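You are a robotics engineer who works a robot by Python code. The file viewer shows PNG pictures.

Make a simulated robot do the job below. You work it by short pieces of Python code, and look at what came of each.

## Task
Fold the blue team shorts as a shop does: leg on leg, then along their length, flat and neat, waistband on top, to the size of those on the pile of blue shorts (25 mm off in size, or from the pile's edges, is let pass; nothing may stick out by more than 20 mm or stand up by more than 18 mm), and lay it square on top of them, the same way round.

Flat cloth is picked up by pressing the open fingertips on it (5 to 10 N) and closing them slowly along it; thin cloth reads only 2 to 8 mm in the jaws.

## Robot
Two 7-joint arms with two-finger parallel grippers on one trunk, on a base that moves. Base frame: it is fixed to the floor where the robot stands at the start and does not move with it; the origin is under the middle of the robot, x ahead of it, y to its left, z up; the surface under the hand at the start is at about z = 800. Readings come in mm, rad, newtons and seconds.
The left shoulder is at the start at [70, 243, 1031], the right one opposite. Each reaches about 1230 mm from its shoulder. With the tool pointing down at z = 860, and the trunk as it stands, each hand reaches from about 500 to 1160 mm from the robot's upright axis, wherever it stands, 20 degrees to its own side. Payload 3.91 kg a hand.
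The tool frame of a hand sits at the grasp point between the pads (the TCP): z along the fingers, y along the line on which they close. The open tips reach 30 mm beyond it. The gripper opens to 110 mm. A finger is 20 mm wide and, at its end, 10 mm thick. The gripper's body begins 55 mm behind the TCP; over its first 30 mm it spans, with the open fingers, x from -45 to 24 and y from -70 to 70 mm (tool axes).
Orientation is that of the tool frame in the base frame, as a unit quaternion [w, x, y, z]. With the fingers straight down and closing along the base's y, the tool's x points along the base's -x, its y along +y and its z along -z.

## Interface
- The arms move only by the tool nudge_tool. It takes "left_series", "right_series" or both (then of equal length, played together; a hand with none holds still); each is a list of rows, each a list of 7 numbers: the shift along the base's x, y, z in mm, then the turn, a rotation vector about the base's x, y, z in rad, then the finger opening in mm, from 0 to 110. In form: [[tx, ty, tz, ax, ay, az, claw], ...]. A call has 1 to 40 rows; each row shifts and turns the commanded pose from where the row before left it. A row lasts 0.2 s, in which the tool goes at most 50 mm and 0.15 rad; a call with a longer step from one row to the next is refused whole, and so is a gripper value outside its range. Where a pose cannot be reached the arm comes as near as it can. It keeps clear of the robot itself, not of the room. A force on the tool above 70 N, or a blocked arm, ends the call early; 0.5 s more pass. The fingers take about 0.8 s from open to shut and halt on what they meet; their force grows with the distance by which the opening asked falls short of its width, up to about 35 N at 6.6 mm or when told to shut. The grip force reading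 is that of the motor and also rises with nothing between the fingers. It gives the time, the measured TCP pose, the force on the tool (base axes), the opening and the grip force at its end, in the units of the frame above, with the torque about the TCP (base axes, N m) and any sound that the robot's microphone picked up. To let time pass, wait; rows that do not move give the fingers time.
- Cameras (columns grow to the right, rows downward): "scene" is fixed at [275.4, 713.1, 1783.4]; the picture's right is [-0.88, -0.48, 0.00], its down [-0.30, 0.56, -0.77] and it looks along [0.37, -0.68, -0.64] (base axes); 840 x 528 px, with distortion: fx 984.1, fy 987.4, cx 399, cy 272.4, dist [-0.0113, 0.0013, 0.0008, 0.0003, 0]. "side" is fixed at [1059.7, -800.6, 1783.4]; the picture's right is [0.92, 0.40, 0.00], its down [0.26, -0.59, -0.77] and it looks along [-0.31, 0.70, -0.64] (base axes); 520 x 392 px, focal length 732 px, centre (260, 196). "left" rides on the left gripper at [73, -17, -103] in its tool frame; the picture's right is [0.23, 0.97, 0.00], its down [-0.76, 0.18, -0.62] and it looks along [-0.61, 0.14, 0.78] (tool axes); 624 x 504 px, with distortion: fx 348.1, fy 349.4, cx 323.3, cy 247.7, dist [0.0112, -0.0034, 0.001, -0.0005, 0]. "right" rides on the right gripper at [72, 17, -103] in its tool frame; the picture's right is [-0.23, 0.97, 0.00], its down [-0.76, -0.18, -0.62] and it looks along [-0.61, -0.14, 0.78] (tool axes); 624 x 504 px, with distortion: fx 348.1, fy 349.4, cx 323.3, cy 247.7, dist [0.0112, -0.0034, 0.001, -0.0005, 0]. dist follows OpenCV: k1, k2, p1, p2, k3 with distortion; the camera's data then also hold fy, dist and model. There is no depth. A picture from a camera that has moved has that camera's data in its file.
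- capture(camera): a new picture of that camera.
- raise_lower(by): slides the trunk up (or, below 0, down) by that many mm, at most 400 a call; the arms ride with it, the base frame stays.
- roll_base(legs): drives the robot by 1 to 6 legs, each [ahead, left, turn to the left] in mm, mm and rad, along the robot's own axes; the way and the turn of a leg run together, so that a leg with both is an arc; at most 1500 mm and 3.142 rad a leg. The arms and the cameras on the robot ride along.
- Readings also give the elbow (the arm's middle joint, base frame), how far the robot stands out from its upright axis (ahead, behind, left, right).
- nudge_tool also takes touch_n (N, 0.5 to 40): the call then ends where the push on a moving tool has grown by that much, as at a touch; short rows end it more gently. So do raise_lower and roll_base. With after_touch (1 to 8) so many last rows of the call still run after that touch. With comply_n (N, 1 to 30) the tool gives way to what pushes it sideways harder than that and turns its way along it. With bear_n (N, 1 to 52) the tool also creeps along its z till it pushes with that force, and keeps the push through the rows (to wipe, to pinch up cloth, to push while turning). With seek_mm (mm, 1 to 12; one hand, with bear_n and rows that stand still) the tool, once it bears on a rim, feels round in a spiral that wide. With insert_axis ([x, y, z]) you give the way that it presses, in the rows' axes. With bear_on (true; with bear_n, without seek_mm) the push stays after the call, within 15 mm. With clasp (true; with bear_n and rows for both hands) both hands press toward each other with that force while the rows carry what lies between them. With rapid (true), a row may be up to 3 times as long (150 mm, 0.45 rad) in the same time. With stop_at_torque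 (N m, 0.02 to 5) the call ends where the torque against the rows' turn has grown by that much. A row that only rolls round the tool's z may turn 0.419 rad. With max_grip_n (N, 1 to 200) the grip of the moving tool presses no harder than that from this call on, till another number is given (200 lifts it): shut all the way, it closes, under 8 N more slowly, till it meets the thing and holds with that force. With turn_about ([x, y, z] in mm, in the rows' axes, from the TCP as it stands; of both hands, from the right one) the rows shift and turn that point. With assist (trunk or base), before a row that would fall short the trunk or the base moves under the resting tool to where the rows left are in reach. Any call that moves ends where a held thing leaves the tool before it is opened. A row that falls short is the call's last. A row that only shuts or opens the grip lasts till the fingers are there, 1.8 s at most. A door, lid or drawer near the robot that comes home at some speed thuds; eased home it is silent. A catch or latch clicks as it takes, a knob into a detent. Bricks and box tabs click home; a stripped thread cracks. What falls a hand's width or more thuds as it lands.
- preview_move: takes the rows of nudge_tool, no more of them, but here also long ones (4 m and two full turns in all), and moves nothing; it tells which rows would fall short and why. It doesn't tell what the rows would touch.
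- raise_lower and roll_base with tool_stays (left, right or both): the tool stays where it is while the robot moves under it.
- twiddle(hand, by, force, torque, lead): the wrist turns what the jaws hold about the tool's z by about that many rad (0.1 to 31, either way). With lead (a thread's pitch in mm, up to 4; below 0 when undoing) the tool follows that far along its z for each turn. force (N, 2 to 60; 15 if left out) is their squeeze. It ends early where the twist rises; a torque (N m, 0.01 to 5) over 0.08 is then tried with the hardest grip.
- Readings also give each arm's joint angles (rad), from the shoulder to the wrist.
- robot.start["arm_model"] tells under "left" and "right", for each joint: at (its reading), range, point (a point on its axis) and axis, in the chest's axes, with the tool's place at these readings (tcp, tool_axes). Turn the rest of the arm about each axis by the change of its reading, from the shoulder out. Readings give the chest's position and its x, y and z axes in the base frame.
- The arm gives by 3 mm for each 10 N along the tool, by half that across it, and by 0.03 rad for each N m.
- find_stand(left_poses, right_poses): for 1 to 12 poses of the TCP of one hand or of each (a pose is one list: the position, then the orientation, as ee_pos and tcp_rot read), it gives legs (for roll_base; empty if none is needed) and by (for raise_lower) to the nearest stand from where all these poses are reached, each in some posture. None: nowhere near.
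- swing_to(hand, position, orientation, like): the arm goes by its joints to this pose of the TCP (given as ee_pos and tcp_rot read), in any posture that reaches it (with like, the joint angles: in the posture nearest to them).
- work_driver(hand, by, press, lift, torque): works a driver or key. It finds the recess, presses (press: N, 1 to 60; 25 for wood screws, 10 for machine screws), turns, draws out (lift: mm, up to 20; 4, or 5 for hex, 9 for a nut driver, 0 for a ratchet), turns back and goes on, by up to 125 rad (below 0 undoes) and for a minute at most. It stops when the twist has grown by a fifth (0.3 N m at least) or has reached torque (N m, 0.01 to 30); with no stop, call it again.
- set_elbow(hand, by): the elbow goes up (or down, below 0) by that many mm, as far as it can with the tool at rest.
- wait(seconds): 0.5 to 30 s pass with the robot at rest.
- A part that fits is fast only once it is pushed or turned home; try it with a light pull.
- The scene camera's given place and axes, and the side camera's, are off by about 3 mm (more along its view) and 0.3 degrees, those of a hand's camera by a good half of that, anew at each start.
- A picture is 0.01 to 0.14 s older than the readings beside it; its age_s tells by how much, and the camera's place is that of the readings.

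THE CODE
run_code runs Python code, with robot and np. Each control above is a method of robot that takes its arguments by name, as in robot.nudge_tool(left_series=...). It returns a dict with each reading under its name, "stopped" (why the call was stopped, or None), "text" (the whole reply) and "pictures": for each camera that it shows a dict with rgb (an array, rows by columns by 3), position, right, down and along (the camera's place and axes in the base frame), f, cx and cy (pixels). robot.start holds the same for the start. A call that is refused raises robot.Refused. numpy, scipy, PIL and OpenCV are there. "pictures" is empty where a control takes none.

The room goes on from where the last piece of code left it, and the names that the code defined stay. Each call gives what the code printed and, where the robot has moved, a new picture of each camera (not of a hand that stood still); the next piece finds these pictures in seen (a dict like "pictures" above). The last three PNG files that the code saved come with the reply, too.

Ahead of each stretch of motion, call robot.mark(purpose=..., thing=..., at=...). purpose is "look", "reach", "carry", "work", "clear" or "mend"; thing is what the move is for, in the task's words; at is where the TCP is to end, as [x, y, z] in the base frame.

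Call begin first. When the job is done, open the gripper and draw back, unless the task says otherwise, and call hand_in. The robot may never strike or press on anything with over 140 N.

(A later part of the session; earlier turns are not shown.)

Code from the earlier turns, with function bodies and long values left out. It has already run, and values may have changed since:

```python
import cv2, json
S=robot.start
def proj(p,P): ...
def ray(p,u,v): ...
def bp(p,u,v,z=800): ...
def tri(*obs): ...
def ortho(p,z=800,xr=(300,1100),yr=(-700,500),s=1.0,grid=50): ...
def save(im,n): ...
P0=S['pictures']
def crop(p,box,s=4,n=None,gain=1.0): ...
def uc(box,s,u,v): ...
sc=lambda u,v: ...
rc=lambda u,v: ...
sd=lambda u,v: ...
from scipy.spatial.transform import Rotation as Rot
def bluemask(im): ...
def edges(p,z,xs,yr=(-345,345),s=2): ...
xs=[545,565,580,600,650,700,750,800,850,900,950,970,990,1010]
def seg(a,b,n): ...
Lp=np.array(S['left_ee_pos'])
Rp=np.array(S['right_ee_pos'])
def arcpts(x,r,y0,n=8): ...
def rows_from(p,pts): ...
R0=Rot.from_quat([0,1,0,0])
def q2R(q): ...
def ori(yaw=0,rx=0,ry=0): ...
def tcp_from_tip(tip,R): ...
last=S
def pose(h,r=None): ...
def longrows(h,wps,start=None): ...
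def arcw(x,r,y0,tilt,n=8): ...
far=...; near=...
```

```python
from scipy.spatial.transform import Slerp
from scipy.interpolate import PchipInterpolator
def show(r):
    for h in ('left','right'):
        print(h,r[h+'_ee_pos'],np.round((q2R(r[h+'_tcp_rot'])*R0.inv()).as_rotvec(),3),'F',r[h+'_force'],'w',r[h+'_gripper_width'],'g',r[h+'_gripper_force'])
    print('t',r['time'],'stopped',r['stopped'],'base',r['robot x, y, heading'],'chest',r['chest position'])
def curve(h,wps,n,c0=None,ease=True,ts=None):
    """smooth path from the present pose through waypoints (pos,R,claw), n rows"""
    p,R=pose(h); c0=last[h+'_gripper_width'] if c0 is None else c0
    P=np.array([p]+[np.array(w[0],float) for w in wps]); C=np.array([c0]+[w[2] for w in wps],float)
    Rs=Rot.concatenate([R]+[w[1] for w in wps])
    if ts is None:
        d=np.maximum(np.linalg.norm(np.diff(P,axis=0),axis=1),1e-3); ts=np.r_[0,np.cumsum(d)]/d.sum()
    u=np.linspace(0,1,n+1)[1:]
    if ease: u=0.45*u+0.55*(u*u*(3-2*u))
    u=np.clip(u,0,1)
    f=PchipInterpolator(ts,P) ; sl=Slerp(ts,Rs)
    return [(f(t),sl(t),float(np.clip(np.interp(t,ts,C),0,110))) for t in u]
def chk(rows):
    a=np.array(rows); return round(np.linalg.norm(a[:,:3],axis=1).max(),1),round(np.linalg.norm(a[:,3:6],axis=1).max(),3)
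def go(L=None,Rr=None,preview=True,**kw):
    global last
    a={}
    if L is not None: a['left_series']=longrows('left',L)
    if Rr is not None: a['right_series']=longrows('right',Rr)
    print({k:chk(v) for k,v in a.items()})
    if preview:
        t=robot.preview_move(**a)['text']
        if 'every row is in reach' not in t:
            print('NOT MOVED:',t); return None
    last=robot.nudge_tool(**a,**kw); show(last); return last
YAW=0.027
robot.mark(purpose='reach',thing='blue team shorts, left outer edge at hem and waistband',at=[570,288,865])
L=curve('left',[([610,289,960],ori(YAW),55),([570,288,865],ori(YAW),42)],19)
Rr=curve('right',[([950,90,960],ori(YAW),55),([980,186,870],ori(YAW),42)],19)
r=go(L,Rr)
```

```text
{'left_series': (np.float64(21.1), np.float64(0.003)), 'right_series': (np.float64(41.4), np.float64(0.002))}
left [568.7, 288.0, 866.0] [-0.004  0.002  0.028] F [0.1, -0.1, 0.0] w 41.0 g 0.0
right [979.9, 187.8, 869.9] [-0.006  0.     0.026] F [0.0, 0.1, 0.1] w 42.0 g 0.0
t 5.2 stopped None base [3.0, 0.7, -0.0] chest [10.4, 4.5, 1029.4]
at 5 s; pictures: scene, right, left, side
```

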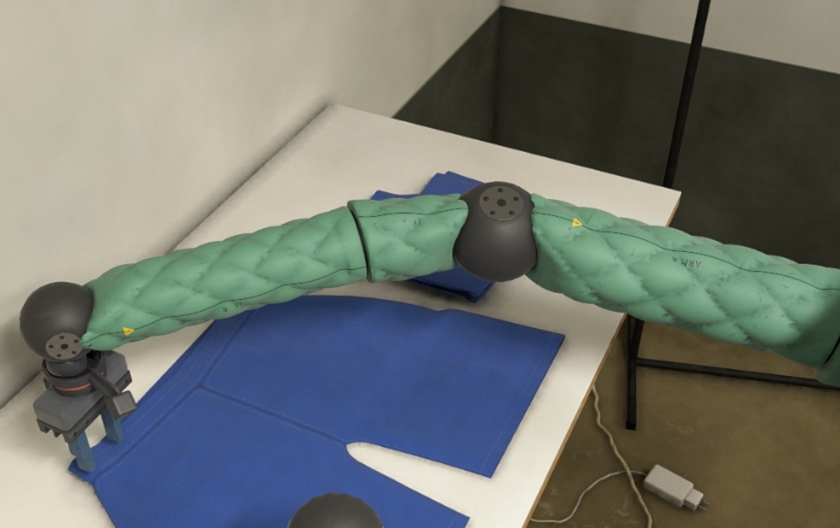

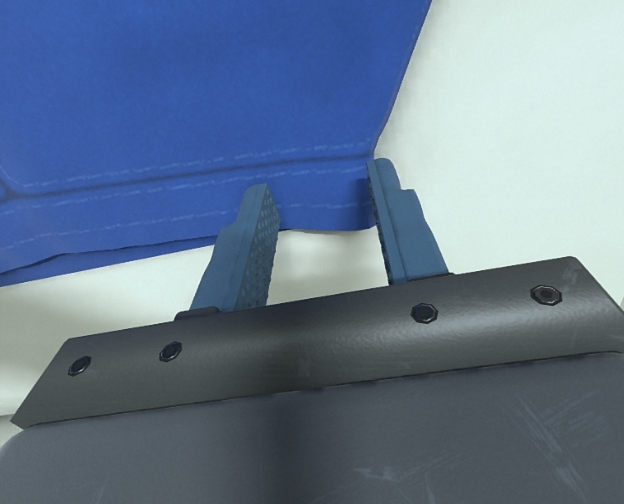

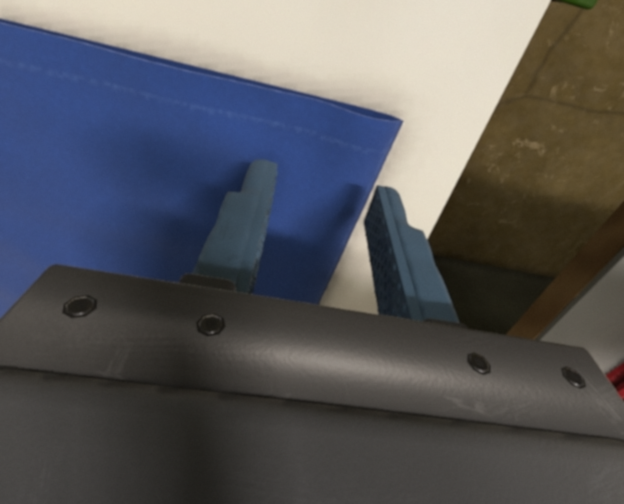

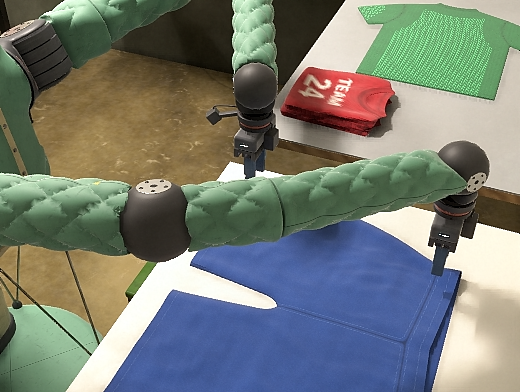

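```python
P1=dict(seen)
print('hem corner',tri((P1['left'],402.5,121),sd(190,66)))
print('waist corner',tri((P1['right'],377,228),sd(1046,445),(P0['left'],229,242)))
print('waist seam edge',tri((P1['right'],373,152),sd(955,428),(P0['left'],233,216)))
a=ortho(P1['left'],803,(500,660),(220,380),4,20); b=ortho(P1['right'],808,(900,1060),(100,260),4,20)
save(np.hstack([a,b]),'o1.png')
```

```text
hem corner (array([540.6994524 , 316.31471203, 804.42216002]), [array([-1.5, -3.7]), array([ 0.7, -0.4])])
waist corner (array([1021.84378981,  208.76591136,  815.23681146]), [array([-1.3,  0.2]), array([ 1.2, -0.7]), array([-0.2, -1.5])])
waist seam edge (array([980.7885705 , 210.94045678, 807.7470636 ]), [array([-3.7,  0.1]), array([ 1.4, -0.8]), array([ 0.4, -1.6])])
at 5 s; pictures: o1.png
```

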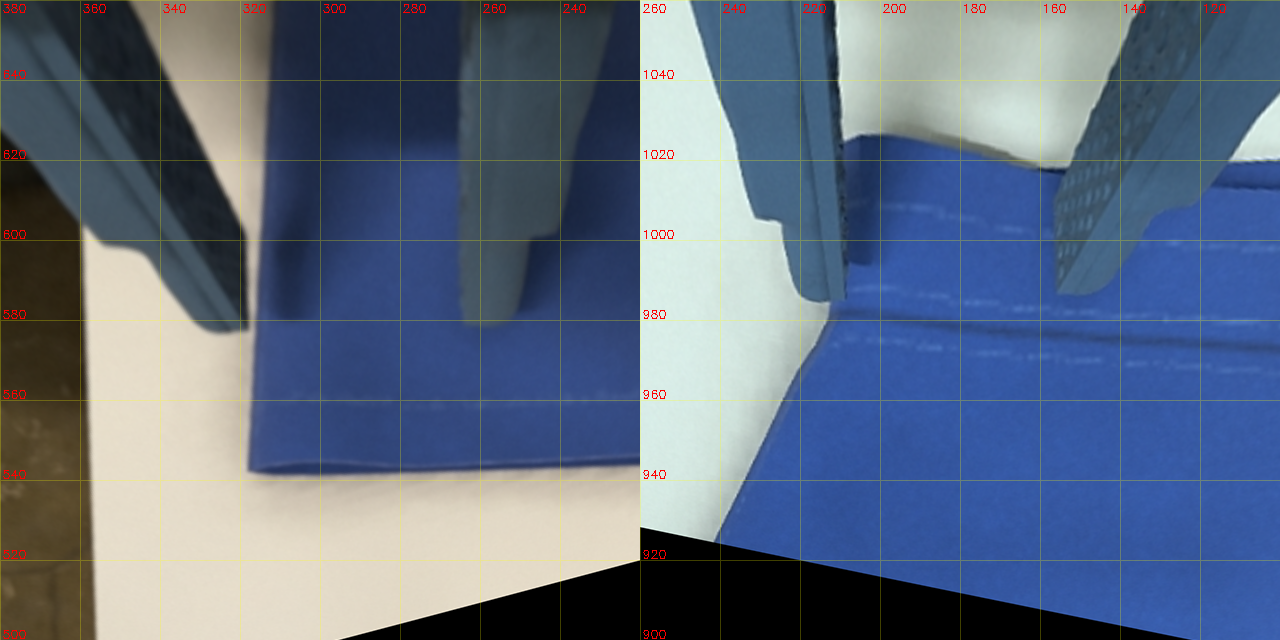

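```python
robot.mark(purpose='reach',thing='blue team shorts, left outer edge at hem and waistband',at=[570,289,832])
L=curve('left',[([570,289,838],ori(YAW),42)],3,c0=42)
Rr=curve('right',[([980,184,841],ori(YAW),42)],3,c0=42)
r=go(L,Rr)
still=lambda c,n:[[0,0,0,0,0,0,c]]*n
last=robot.nudge_tool(left_series=still(42,5),right_series=still(42,5),bear_n=7); show(last); print(last['text'][:600])
```

```text
{'left_series': (np.float64(11.6), np.float64(0.002)), 'right_series': (np.float64(12.1), np.float64(0.003))}
left [569.6, 289.4, 838.1] [-0.002 -0.006  0.03 ] F [0.3, -0.1, 0.1] w 41.0 g 0.1
right [980.2, 183.6, 840.8] [ 0.006 -0.004  0.026] F [-0.1, 0.0, -0.1] w 42.0 g 0.0
t 6.3 stopped None base [3.0, 0.7, -0.0] chest [10.4, 4.5, 1029.4]
left [569.9, 289.2, 832.2] [-0.004 -0.006  0.03 ] F [0.6, -0.2, 7.8] w 41.0 g 0.1
right [979.7, 183.7, 832.6] [ 0.006 -0.006  0.026] F [0.3, 0.6, 6.7] w 41.9 g 0.0
t 7.6 stopped None base [3.0, 0.7, -0.0] chest [9.2, 4.2, 1029.7]
time: 7.6
left_ee_pos: [569.9, 289.2, 832.2]
left_tcp_rot: [0.003, -0.015, 1.0, -0.002]
left_force: [0.6, -0.2, 7.8]
left_mean force: [0.47, 0.2, 3.33]
left_moment: [-0.15, 0.03, 0.01]
left_gripper_width: 41.0
left_gripper_force: 0.1
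left_joint angles: [1.948, 1.129, -2.004, 2.306, 1.614, -1.393, 1.169]
left_elbow: [319.0, 717.0, 1112.0]
right_ee_pos: [979.7, 183.7, 832.6]
right_tcp_rot: [0.003, -0.013, 1.0, 0.003]
right_force: [0.3, 0.6, 6.7]
right_mean force: [0.31, 0.29, 2.02]
right_moment: [-0.07, -0.06, 0.02]
right_gripper_width: 41.9
right_gripper_force: 0.0
right_joint angles: [1.667, -
at 8 s; pictures: scene, right, left, side
```

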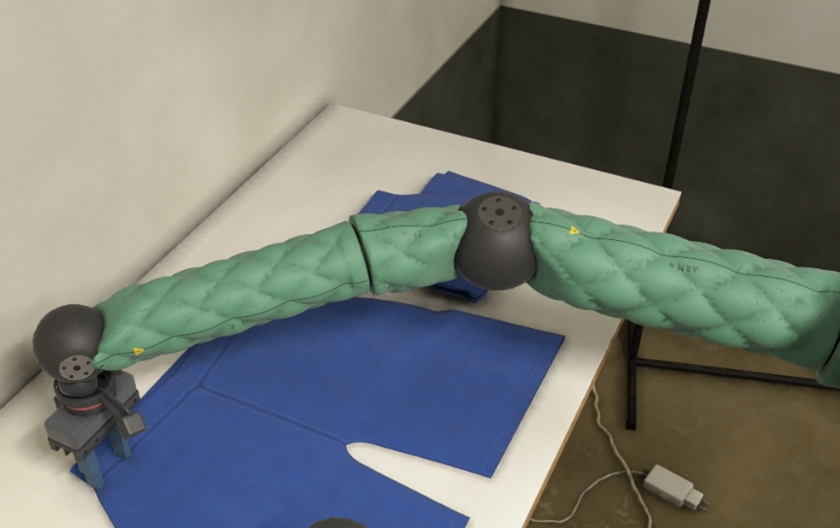

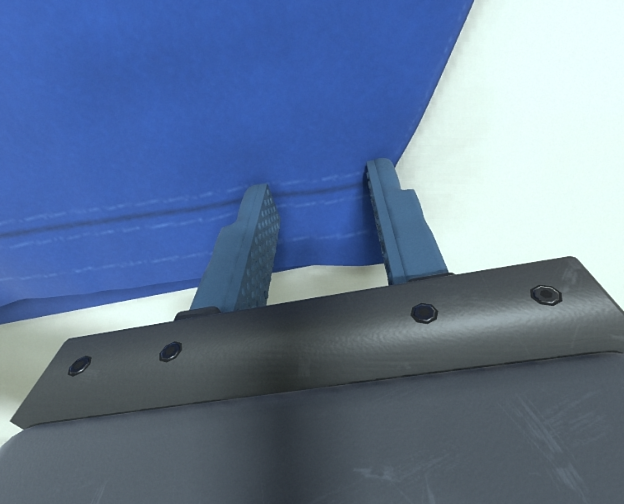

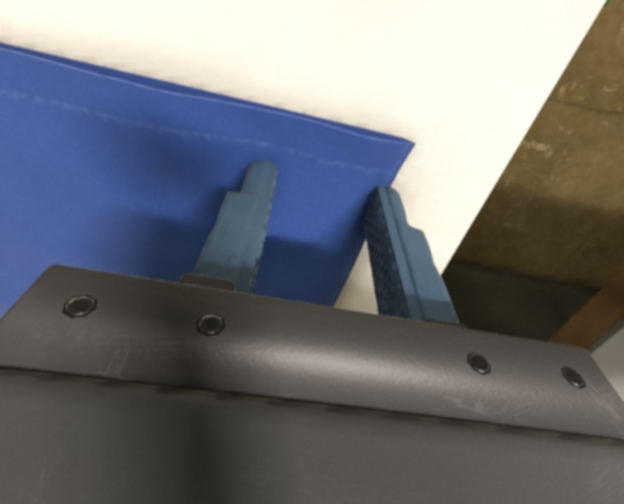

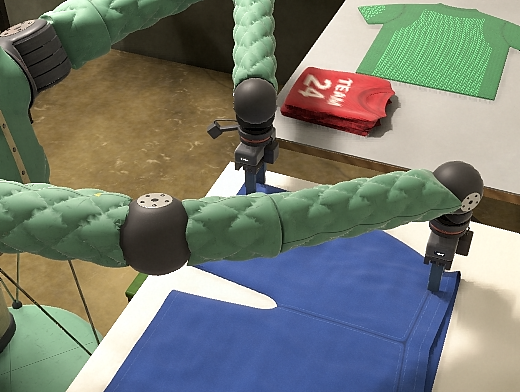

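```python
robot.mark(purpose='work',thing='blue team shorts: pinch up the left edge',at=[570,271,832])
ws=[37,32,27,22,17,12,6,0,0,0]; dy=[-2.4]*6+[-2.4,-1.2,0,0]
rows=[[0,d,0,0,0,0,w] for d,w in zip(dy,ws)]
last=robot.nudge_tool(left_series=rows,right_series=rows,bear_n=7); show(last)
```

```text
left [569.9, 271.9, 832.3] [ 0.004 -0.006  0.03 ] F [1.4, 2.0, 7.9] w 6.7 g 10.3
right [979.7, 166.9, 833.2] [ 0.006 -0.002  0.026] F [-0.5, 1.4, 5.8] w 6.5 g 9.7
t 10.1 stopped None base [3.0, 0.7, -0.0] chest [9.3, 4.2, 1029.5]
at 10 s; pictures: scene, right, left, side
```

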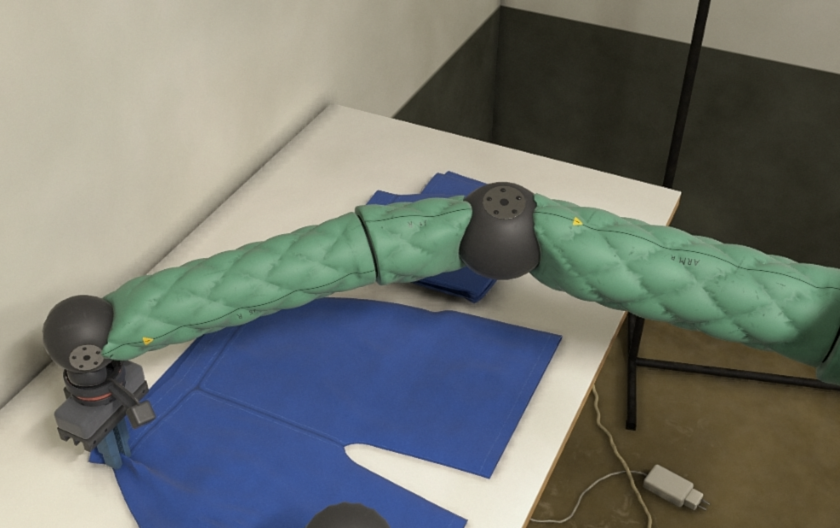

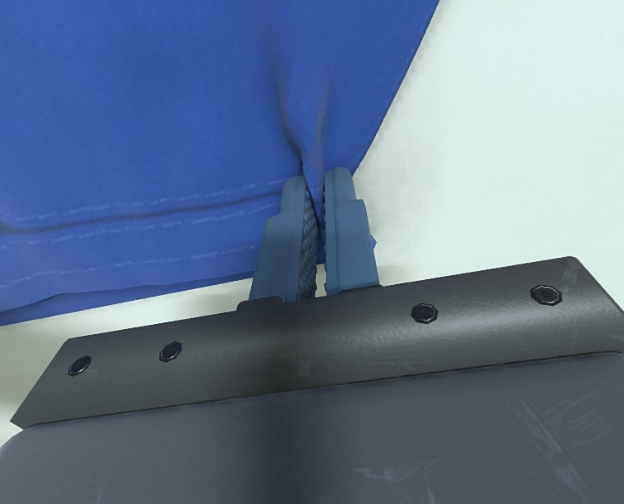

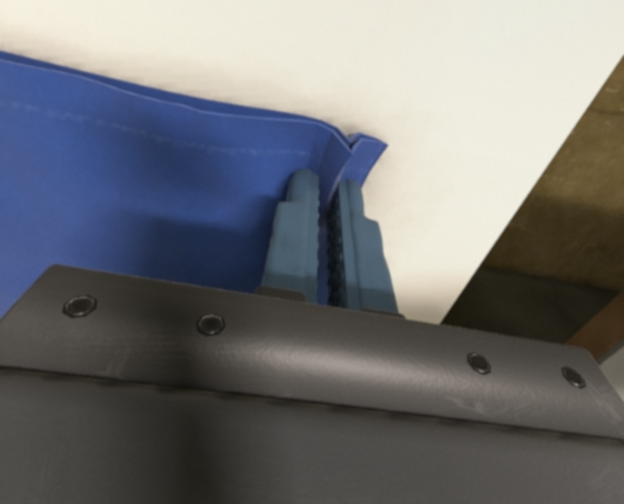

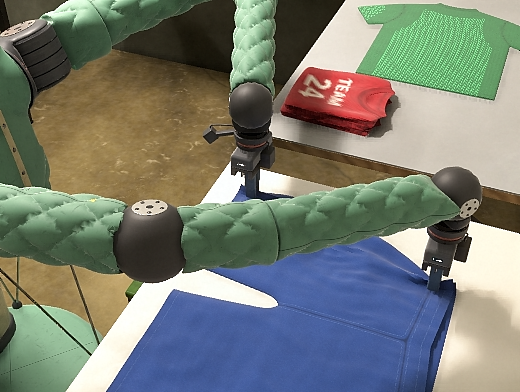

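```python
P2=dict(seen)
save(np.hstack([crop(P2['left'],(250,100,420,270),4,None,1.4),crop(P2['right'],(240,90,410,260),4,None,1.2)]),'c1.png')
print(edges(P2['scene'],803,xs)); print(edges(P2['side'],803,xs))
save(ortho(P2['scene'],803,(480,1080),(-400,400),1.4),'o1.png')
```

```text
{545: [], 565: [62, 40, -28, -310], 580: [71, 40, -26, -312], 600: [81, 38, -24, -308], 650: [81, 35, -16, -300], 700: [96, 31, -7, -292], 750: [163, -272, -322], 800: [190, -264, -319, -335], 850: [217, -249], 900: [229, -228], 950: [200, -172], 970: [186, 181, 172, 157, 156, -144], 990: [138, 111, 83, -109], 1010: [187, 171, 118, 111, 71, -84]}
{545: [282, 229], 565: [259, 241, -36, -270], 580: [-34, -263], 600: [280, 259, 43, 31, -31, -255], 650: [66, 28, -24, -233], 700: [109, 23, -15, -211], 750: [153, -189], 800: [198, -167], 850: [244, -145], 900: [222, -123], 950: [194, -101], 970: [180, 173, 156, -92], 990: [176, 170, 154, -83], 1010: [185, -74]}
at 10 s; pictures: c1.png, o1.png
```

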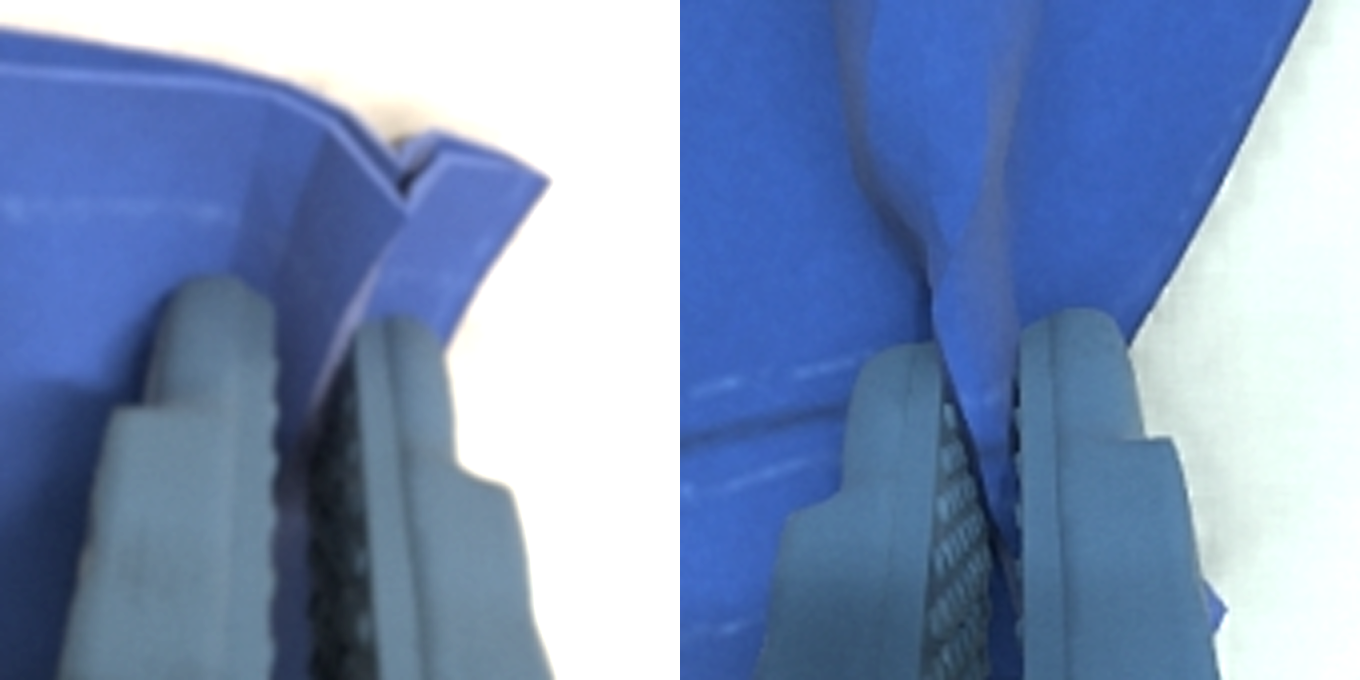

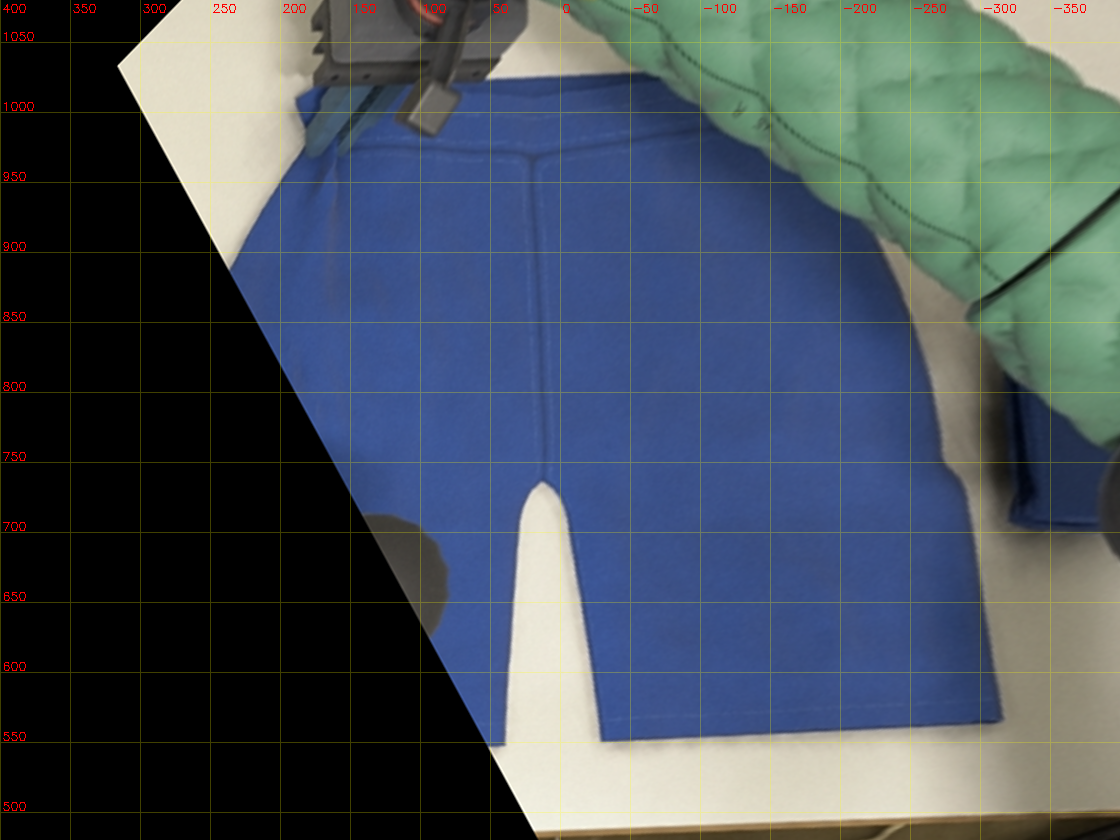

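```python
rho=PchipInterpolator(np.radians([0,7,15,25,40,60,90,120,145,165,180]),[1,.975,.945,.92,.915,.94,.96,.95,.94,.96,1])
def foldpt(a,b,t,tilt_end,zend=811):
    a=np.array(a,float);b=np.array(b,float); c=(a+b)/2; h=(a-b)/2; r=np.linalg.norm(h)
    xy=c+h*np.cos(t)*rho(t); z=802.5+(zend-802.5)*t/np.pi+r*np.sin(t)*rho(t)
    R=ori(YAW,tilt_end*np.clip((t-np.pi/2)/(np.pi/2),0,1))
    return (tcp_from_tip([xy[0],xy[1],z],R),R,0)
NA,NB=(570,272),(589,-257); FA,FB=(980,167),(992,-126)
def easing(n,k=.55):
    u=np.linspace(0,1,n+1)[1:]; return (1-k)*u+k*u*u*(3-2*u)
ts=easing(14)*np.pi/2
robot.mark(purpose='work',thing='blue team shorts: fold left leg on right leg',at=[589,-269,839])
r=go([foldpt(NA,NB,t,.4) for t in ts],[foldpt(FA,FB,t,.4) for t in ts])
```

```text
{'left_series': (np.float64(35.3), np.float64(0.008)), 'right_series': (np.float64(19.7), np.float64(0.006))}
left [580.2, 6.7, 1089.1] [-0.002  0.     0.02 ] F [0.8, -0.1, -0.7] w 6.7 g 10.4
right [984.9, 18.5, 976.5] [ 0.004 -0.002  0.026] F [-1.0, 0.1, -0.3] w 6.2 g 8.1
t 14.0 stopped None base [3.0, 0.7, -0.0] chest [11.3, 0.9, 1029.7]
at 14 s; pictures: scene, right, left, side
```

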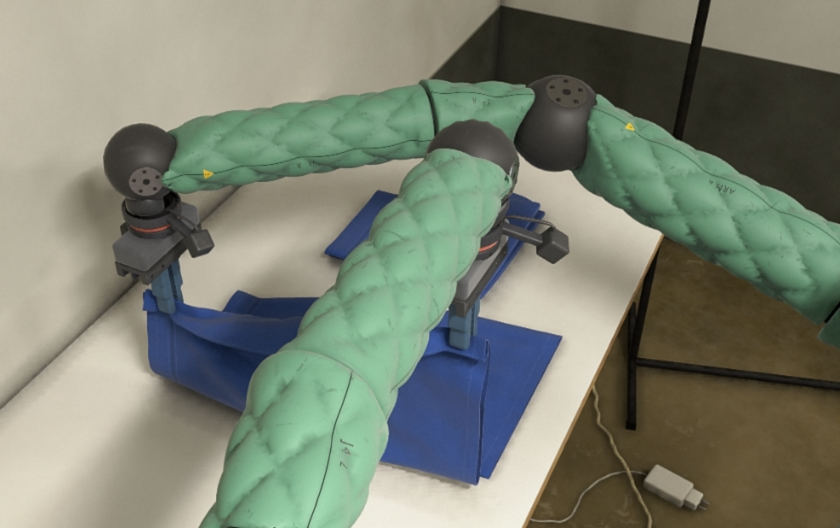

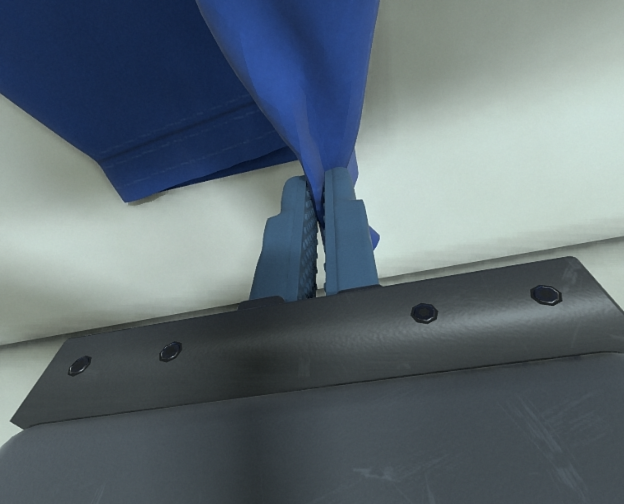

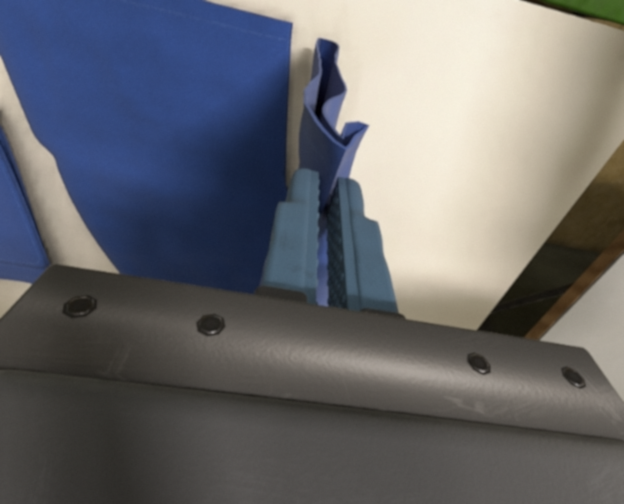

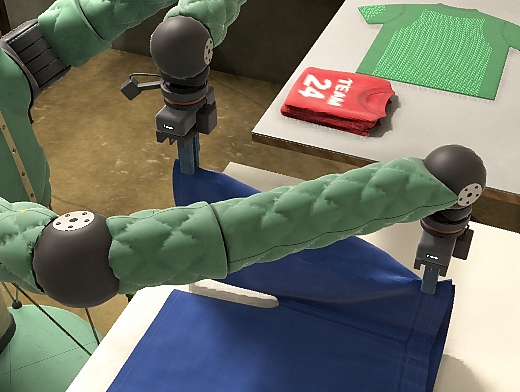

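```python
P3=dict(seen)
crop(P3['scene'],(120,260,580,500),3,'c1.png',1.5)
crop(P3['side'],(150,140,480,392),4,'c2.png',1.5)
print('right waist corner',bp(P3['right'],126,203,804),bp(P3['right'],97,163,804), 'hem',bp(P3['scene'],560.5,335,803),bp(P3['scene'],488,478,803))
```

```text
right waist corner [1039.11738448 -175.01401629  804.        ] [ 998.91022659 -177.43241511  804.        ] hem [ 567.25313695 -316.2745907   803.        ] [551.87923385 -29.30801157 803.        ]
at 14 s; pictures: c1.png, c2.png
```

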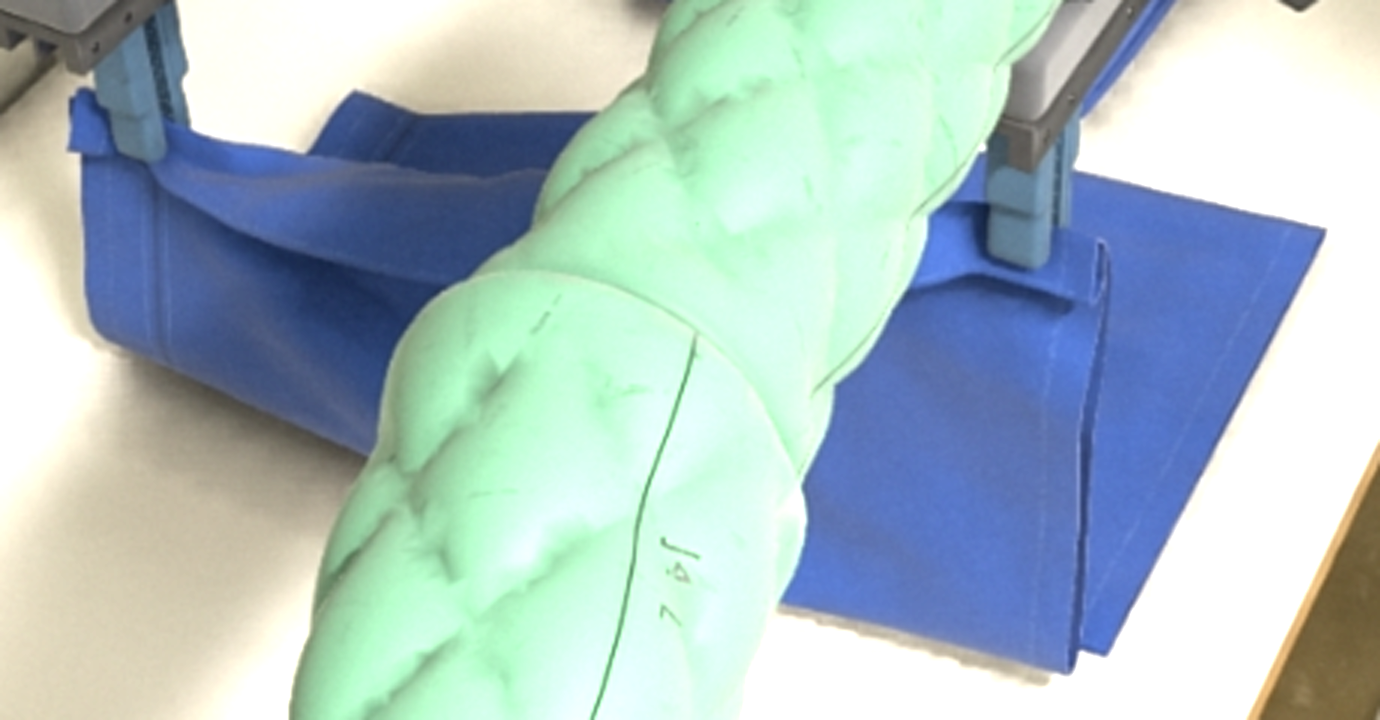

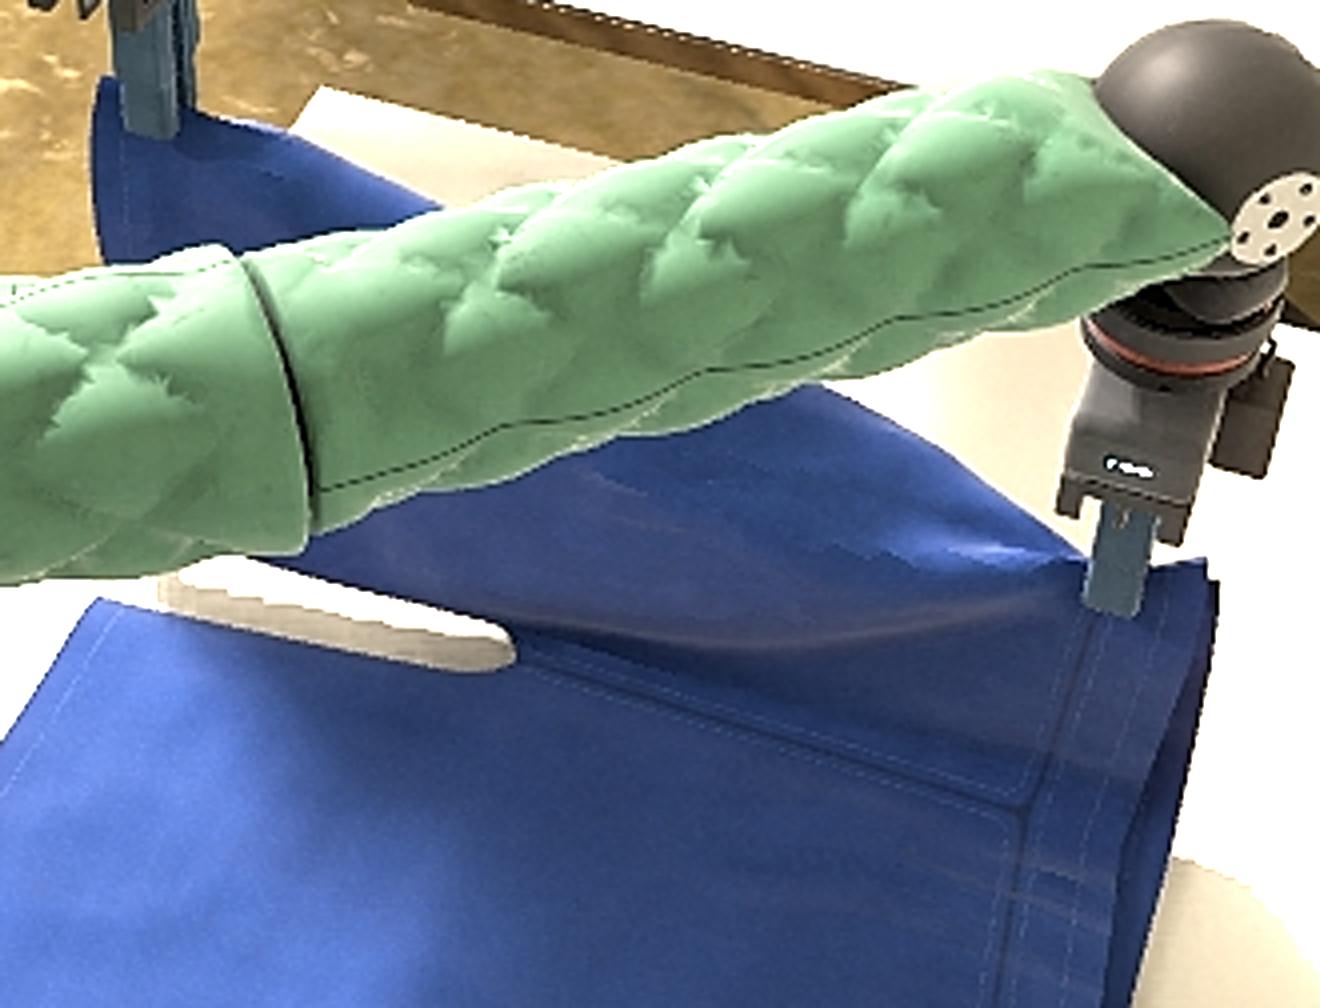

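```python
ts=np.pi/2+easing(15)*np.pi/2
r=go([foldpt(NA,NB,t,.42,815) for t in ts],[foldpt(FA,FB,t,.42,815) for t in ts])
```

```text
{'left_series': (np.float64(33.8), np.float64(0.036)), 'right_series': (np.float64(19.0), np.float64(0.036))}
left [588.6, -271.0, 842.8] [ 0.419 -0.004  0.032] F [2.5, 0.7, 0.7] w 6.5 g 10.2
right [991.5, -140.2, 842.4] [0.417 0.002 0.032] F [-1.5, -0.7, 1.1] w 6.1 g 8.0
t 19.4 stopped None base [3.0, 0.7, -0.0] chest [11.7, -3.9, 1030.3]
at 19 s; pictures: scene, right, left, side
```

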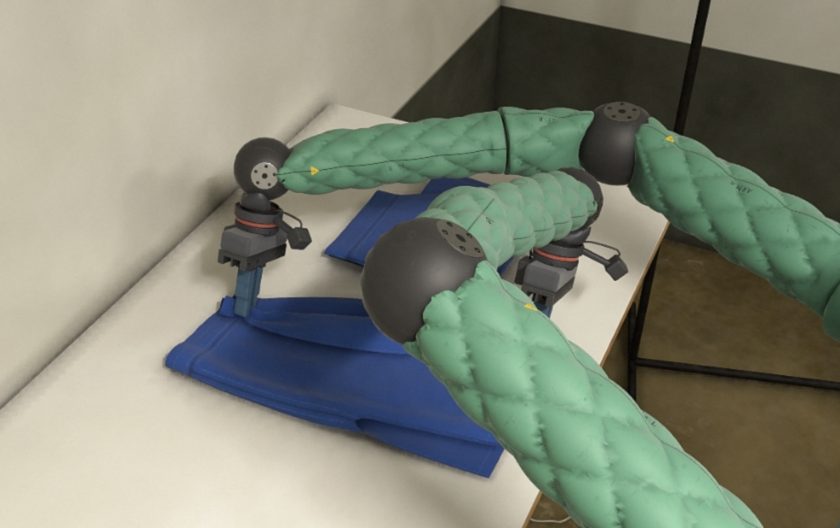

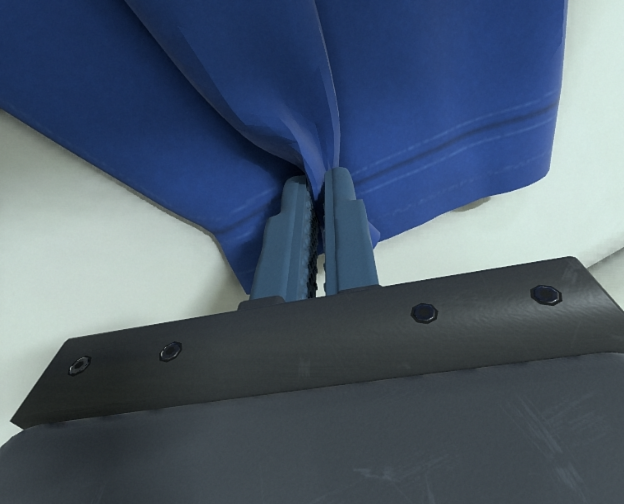

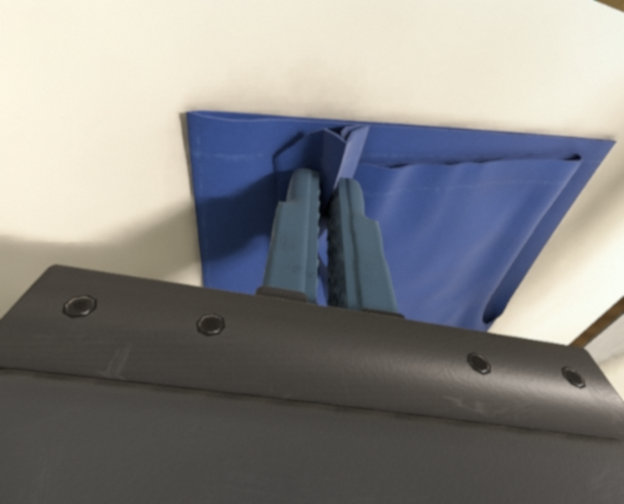

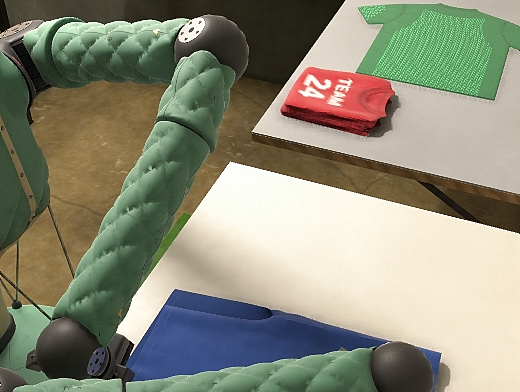

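```python
P4=dict(seen)
crop(P4['scene'],(150,270,520,490),3.5,'c1.png',1.6)
crop(P4['left'],(170,90,624,350),3,'c2.png',1.3)
a=ortho(P4['left'],806,(520,800),(-350,50),2,20); b=ortho(P4['right'],808,(800,1080),(-350,50),2,20)
save(np.clip(np.vstack([b,a])*1.3,0,255).astype(np.uint8),'o1.png')
```

```text
at 19 s; pictures: c1.png, c2.png, o1.png
```

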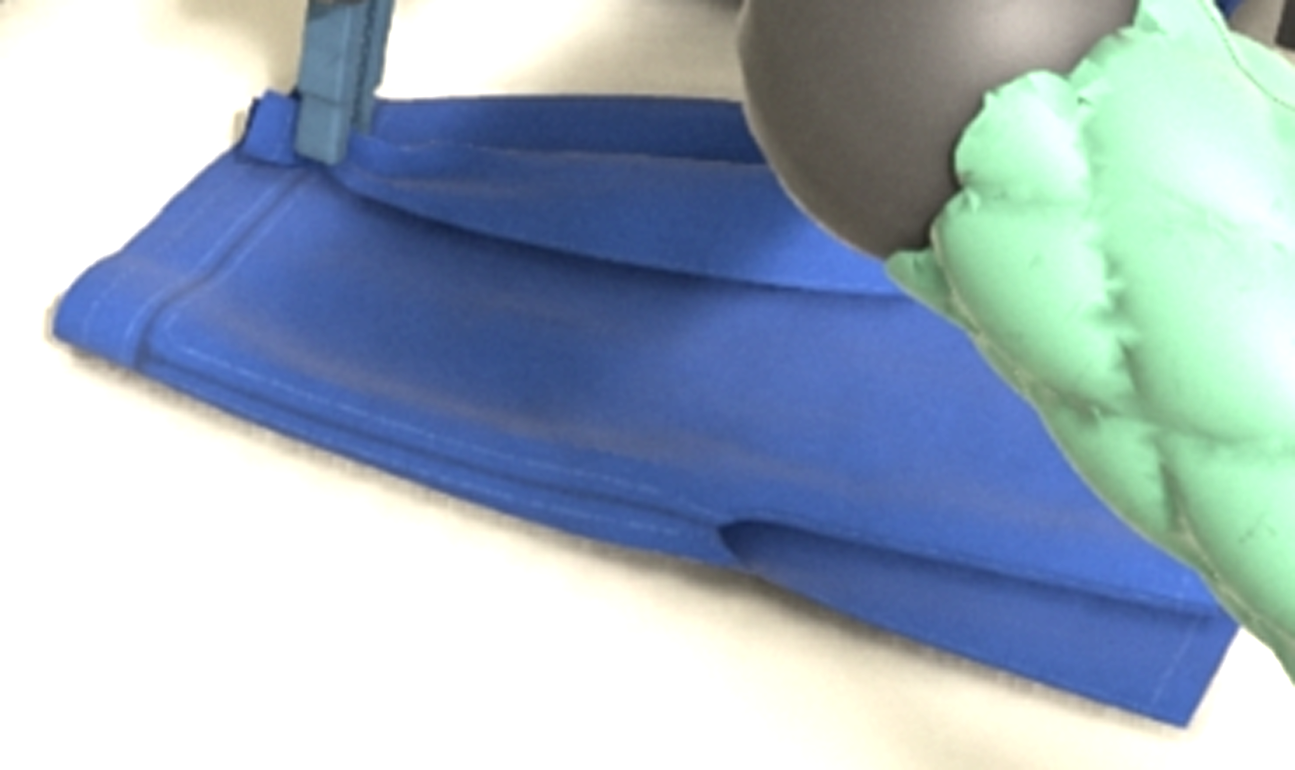

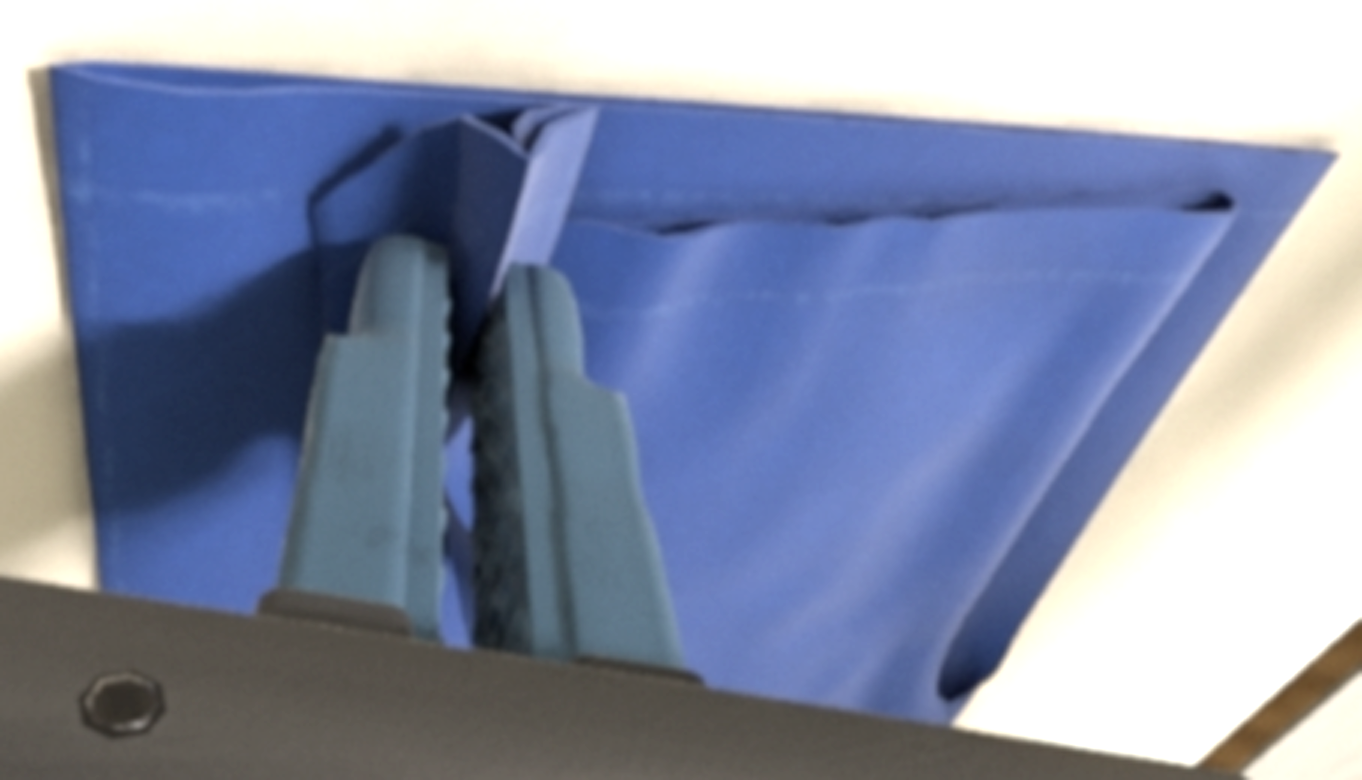

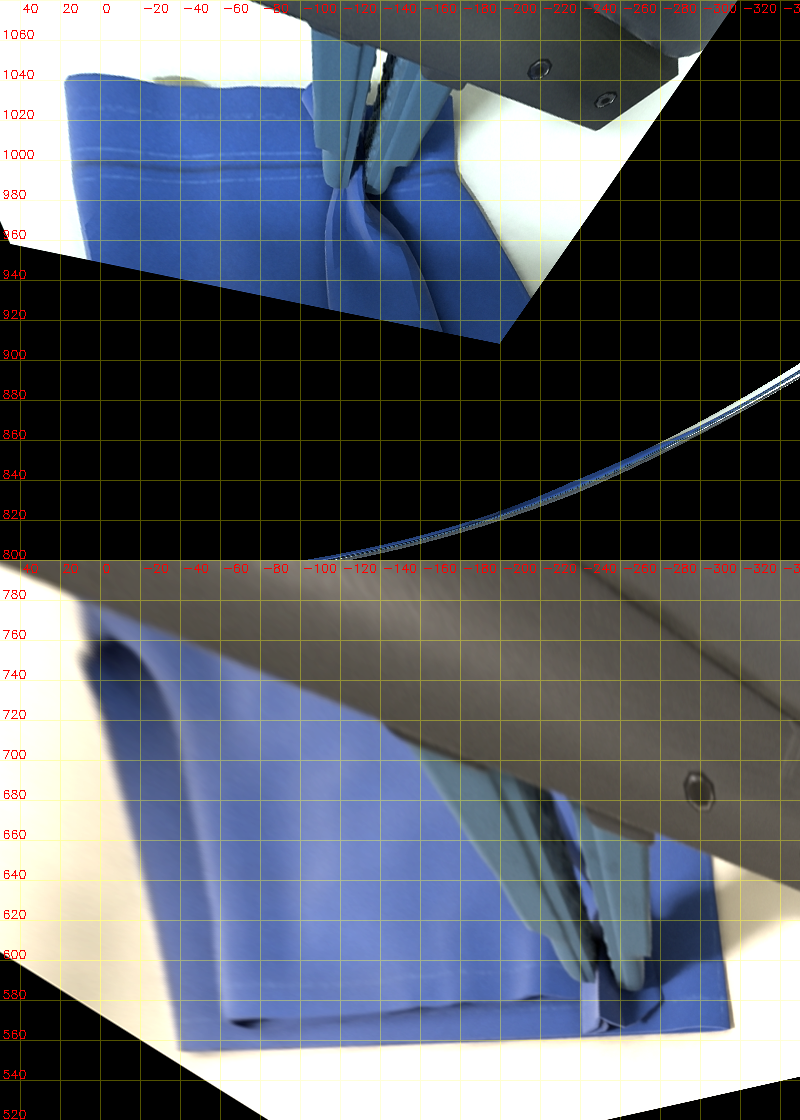

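```python
def cap(c,n=4):
    ps=[robot.capture(camera=c)['pictures'][c] for _ in range(n)]
    p=dict(ps[-1]); p['rgb']=np.mean([q['rgb'].astype(float) for q in ps],0).round().astype(np.uint8); return p
def enh(p,box,s,n=None,lo=None,hi=None):
    im=cv2.resize(p['rgb'][box[1]:box[3],box[0]:box[2]],None,fx=s,fy=s,interpolation=cv2.INTER_CUBIC).astype(float)
    m=bluemask(im); g=im.mean(-1)
    lo=np.percentile(g[m],.5) if lo is None else lo; hi=np.percentile(g[m],99.7) if hi is None else hi
    o=np.clip((g-lo)/(hi-lo)*255,0,255).astype(np.uint8)
    if n: save(o,n)
    return o
A={c:cap(c) for c in ('scene','left','side')}
enh(A['scene'],(330,380,520,490),7,'c1.png')
enh(A['left'],(440,120,624,340),5,'c2.png')
enh(A['side'],(120,275,320,392),6,'c3.png')
```

```text
at 19 s; pictures: c1.png, c2.png, c3.png
```

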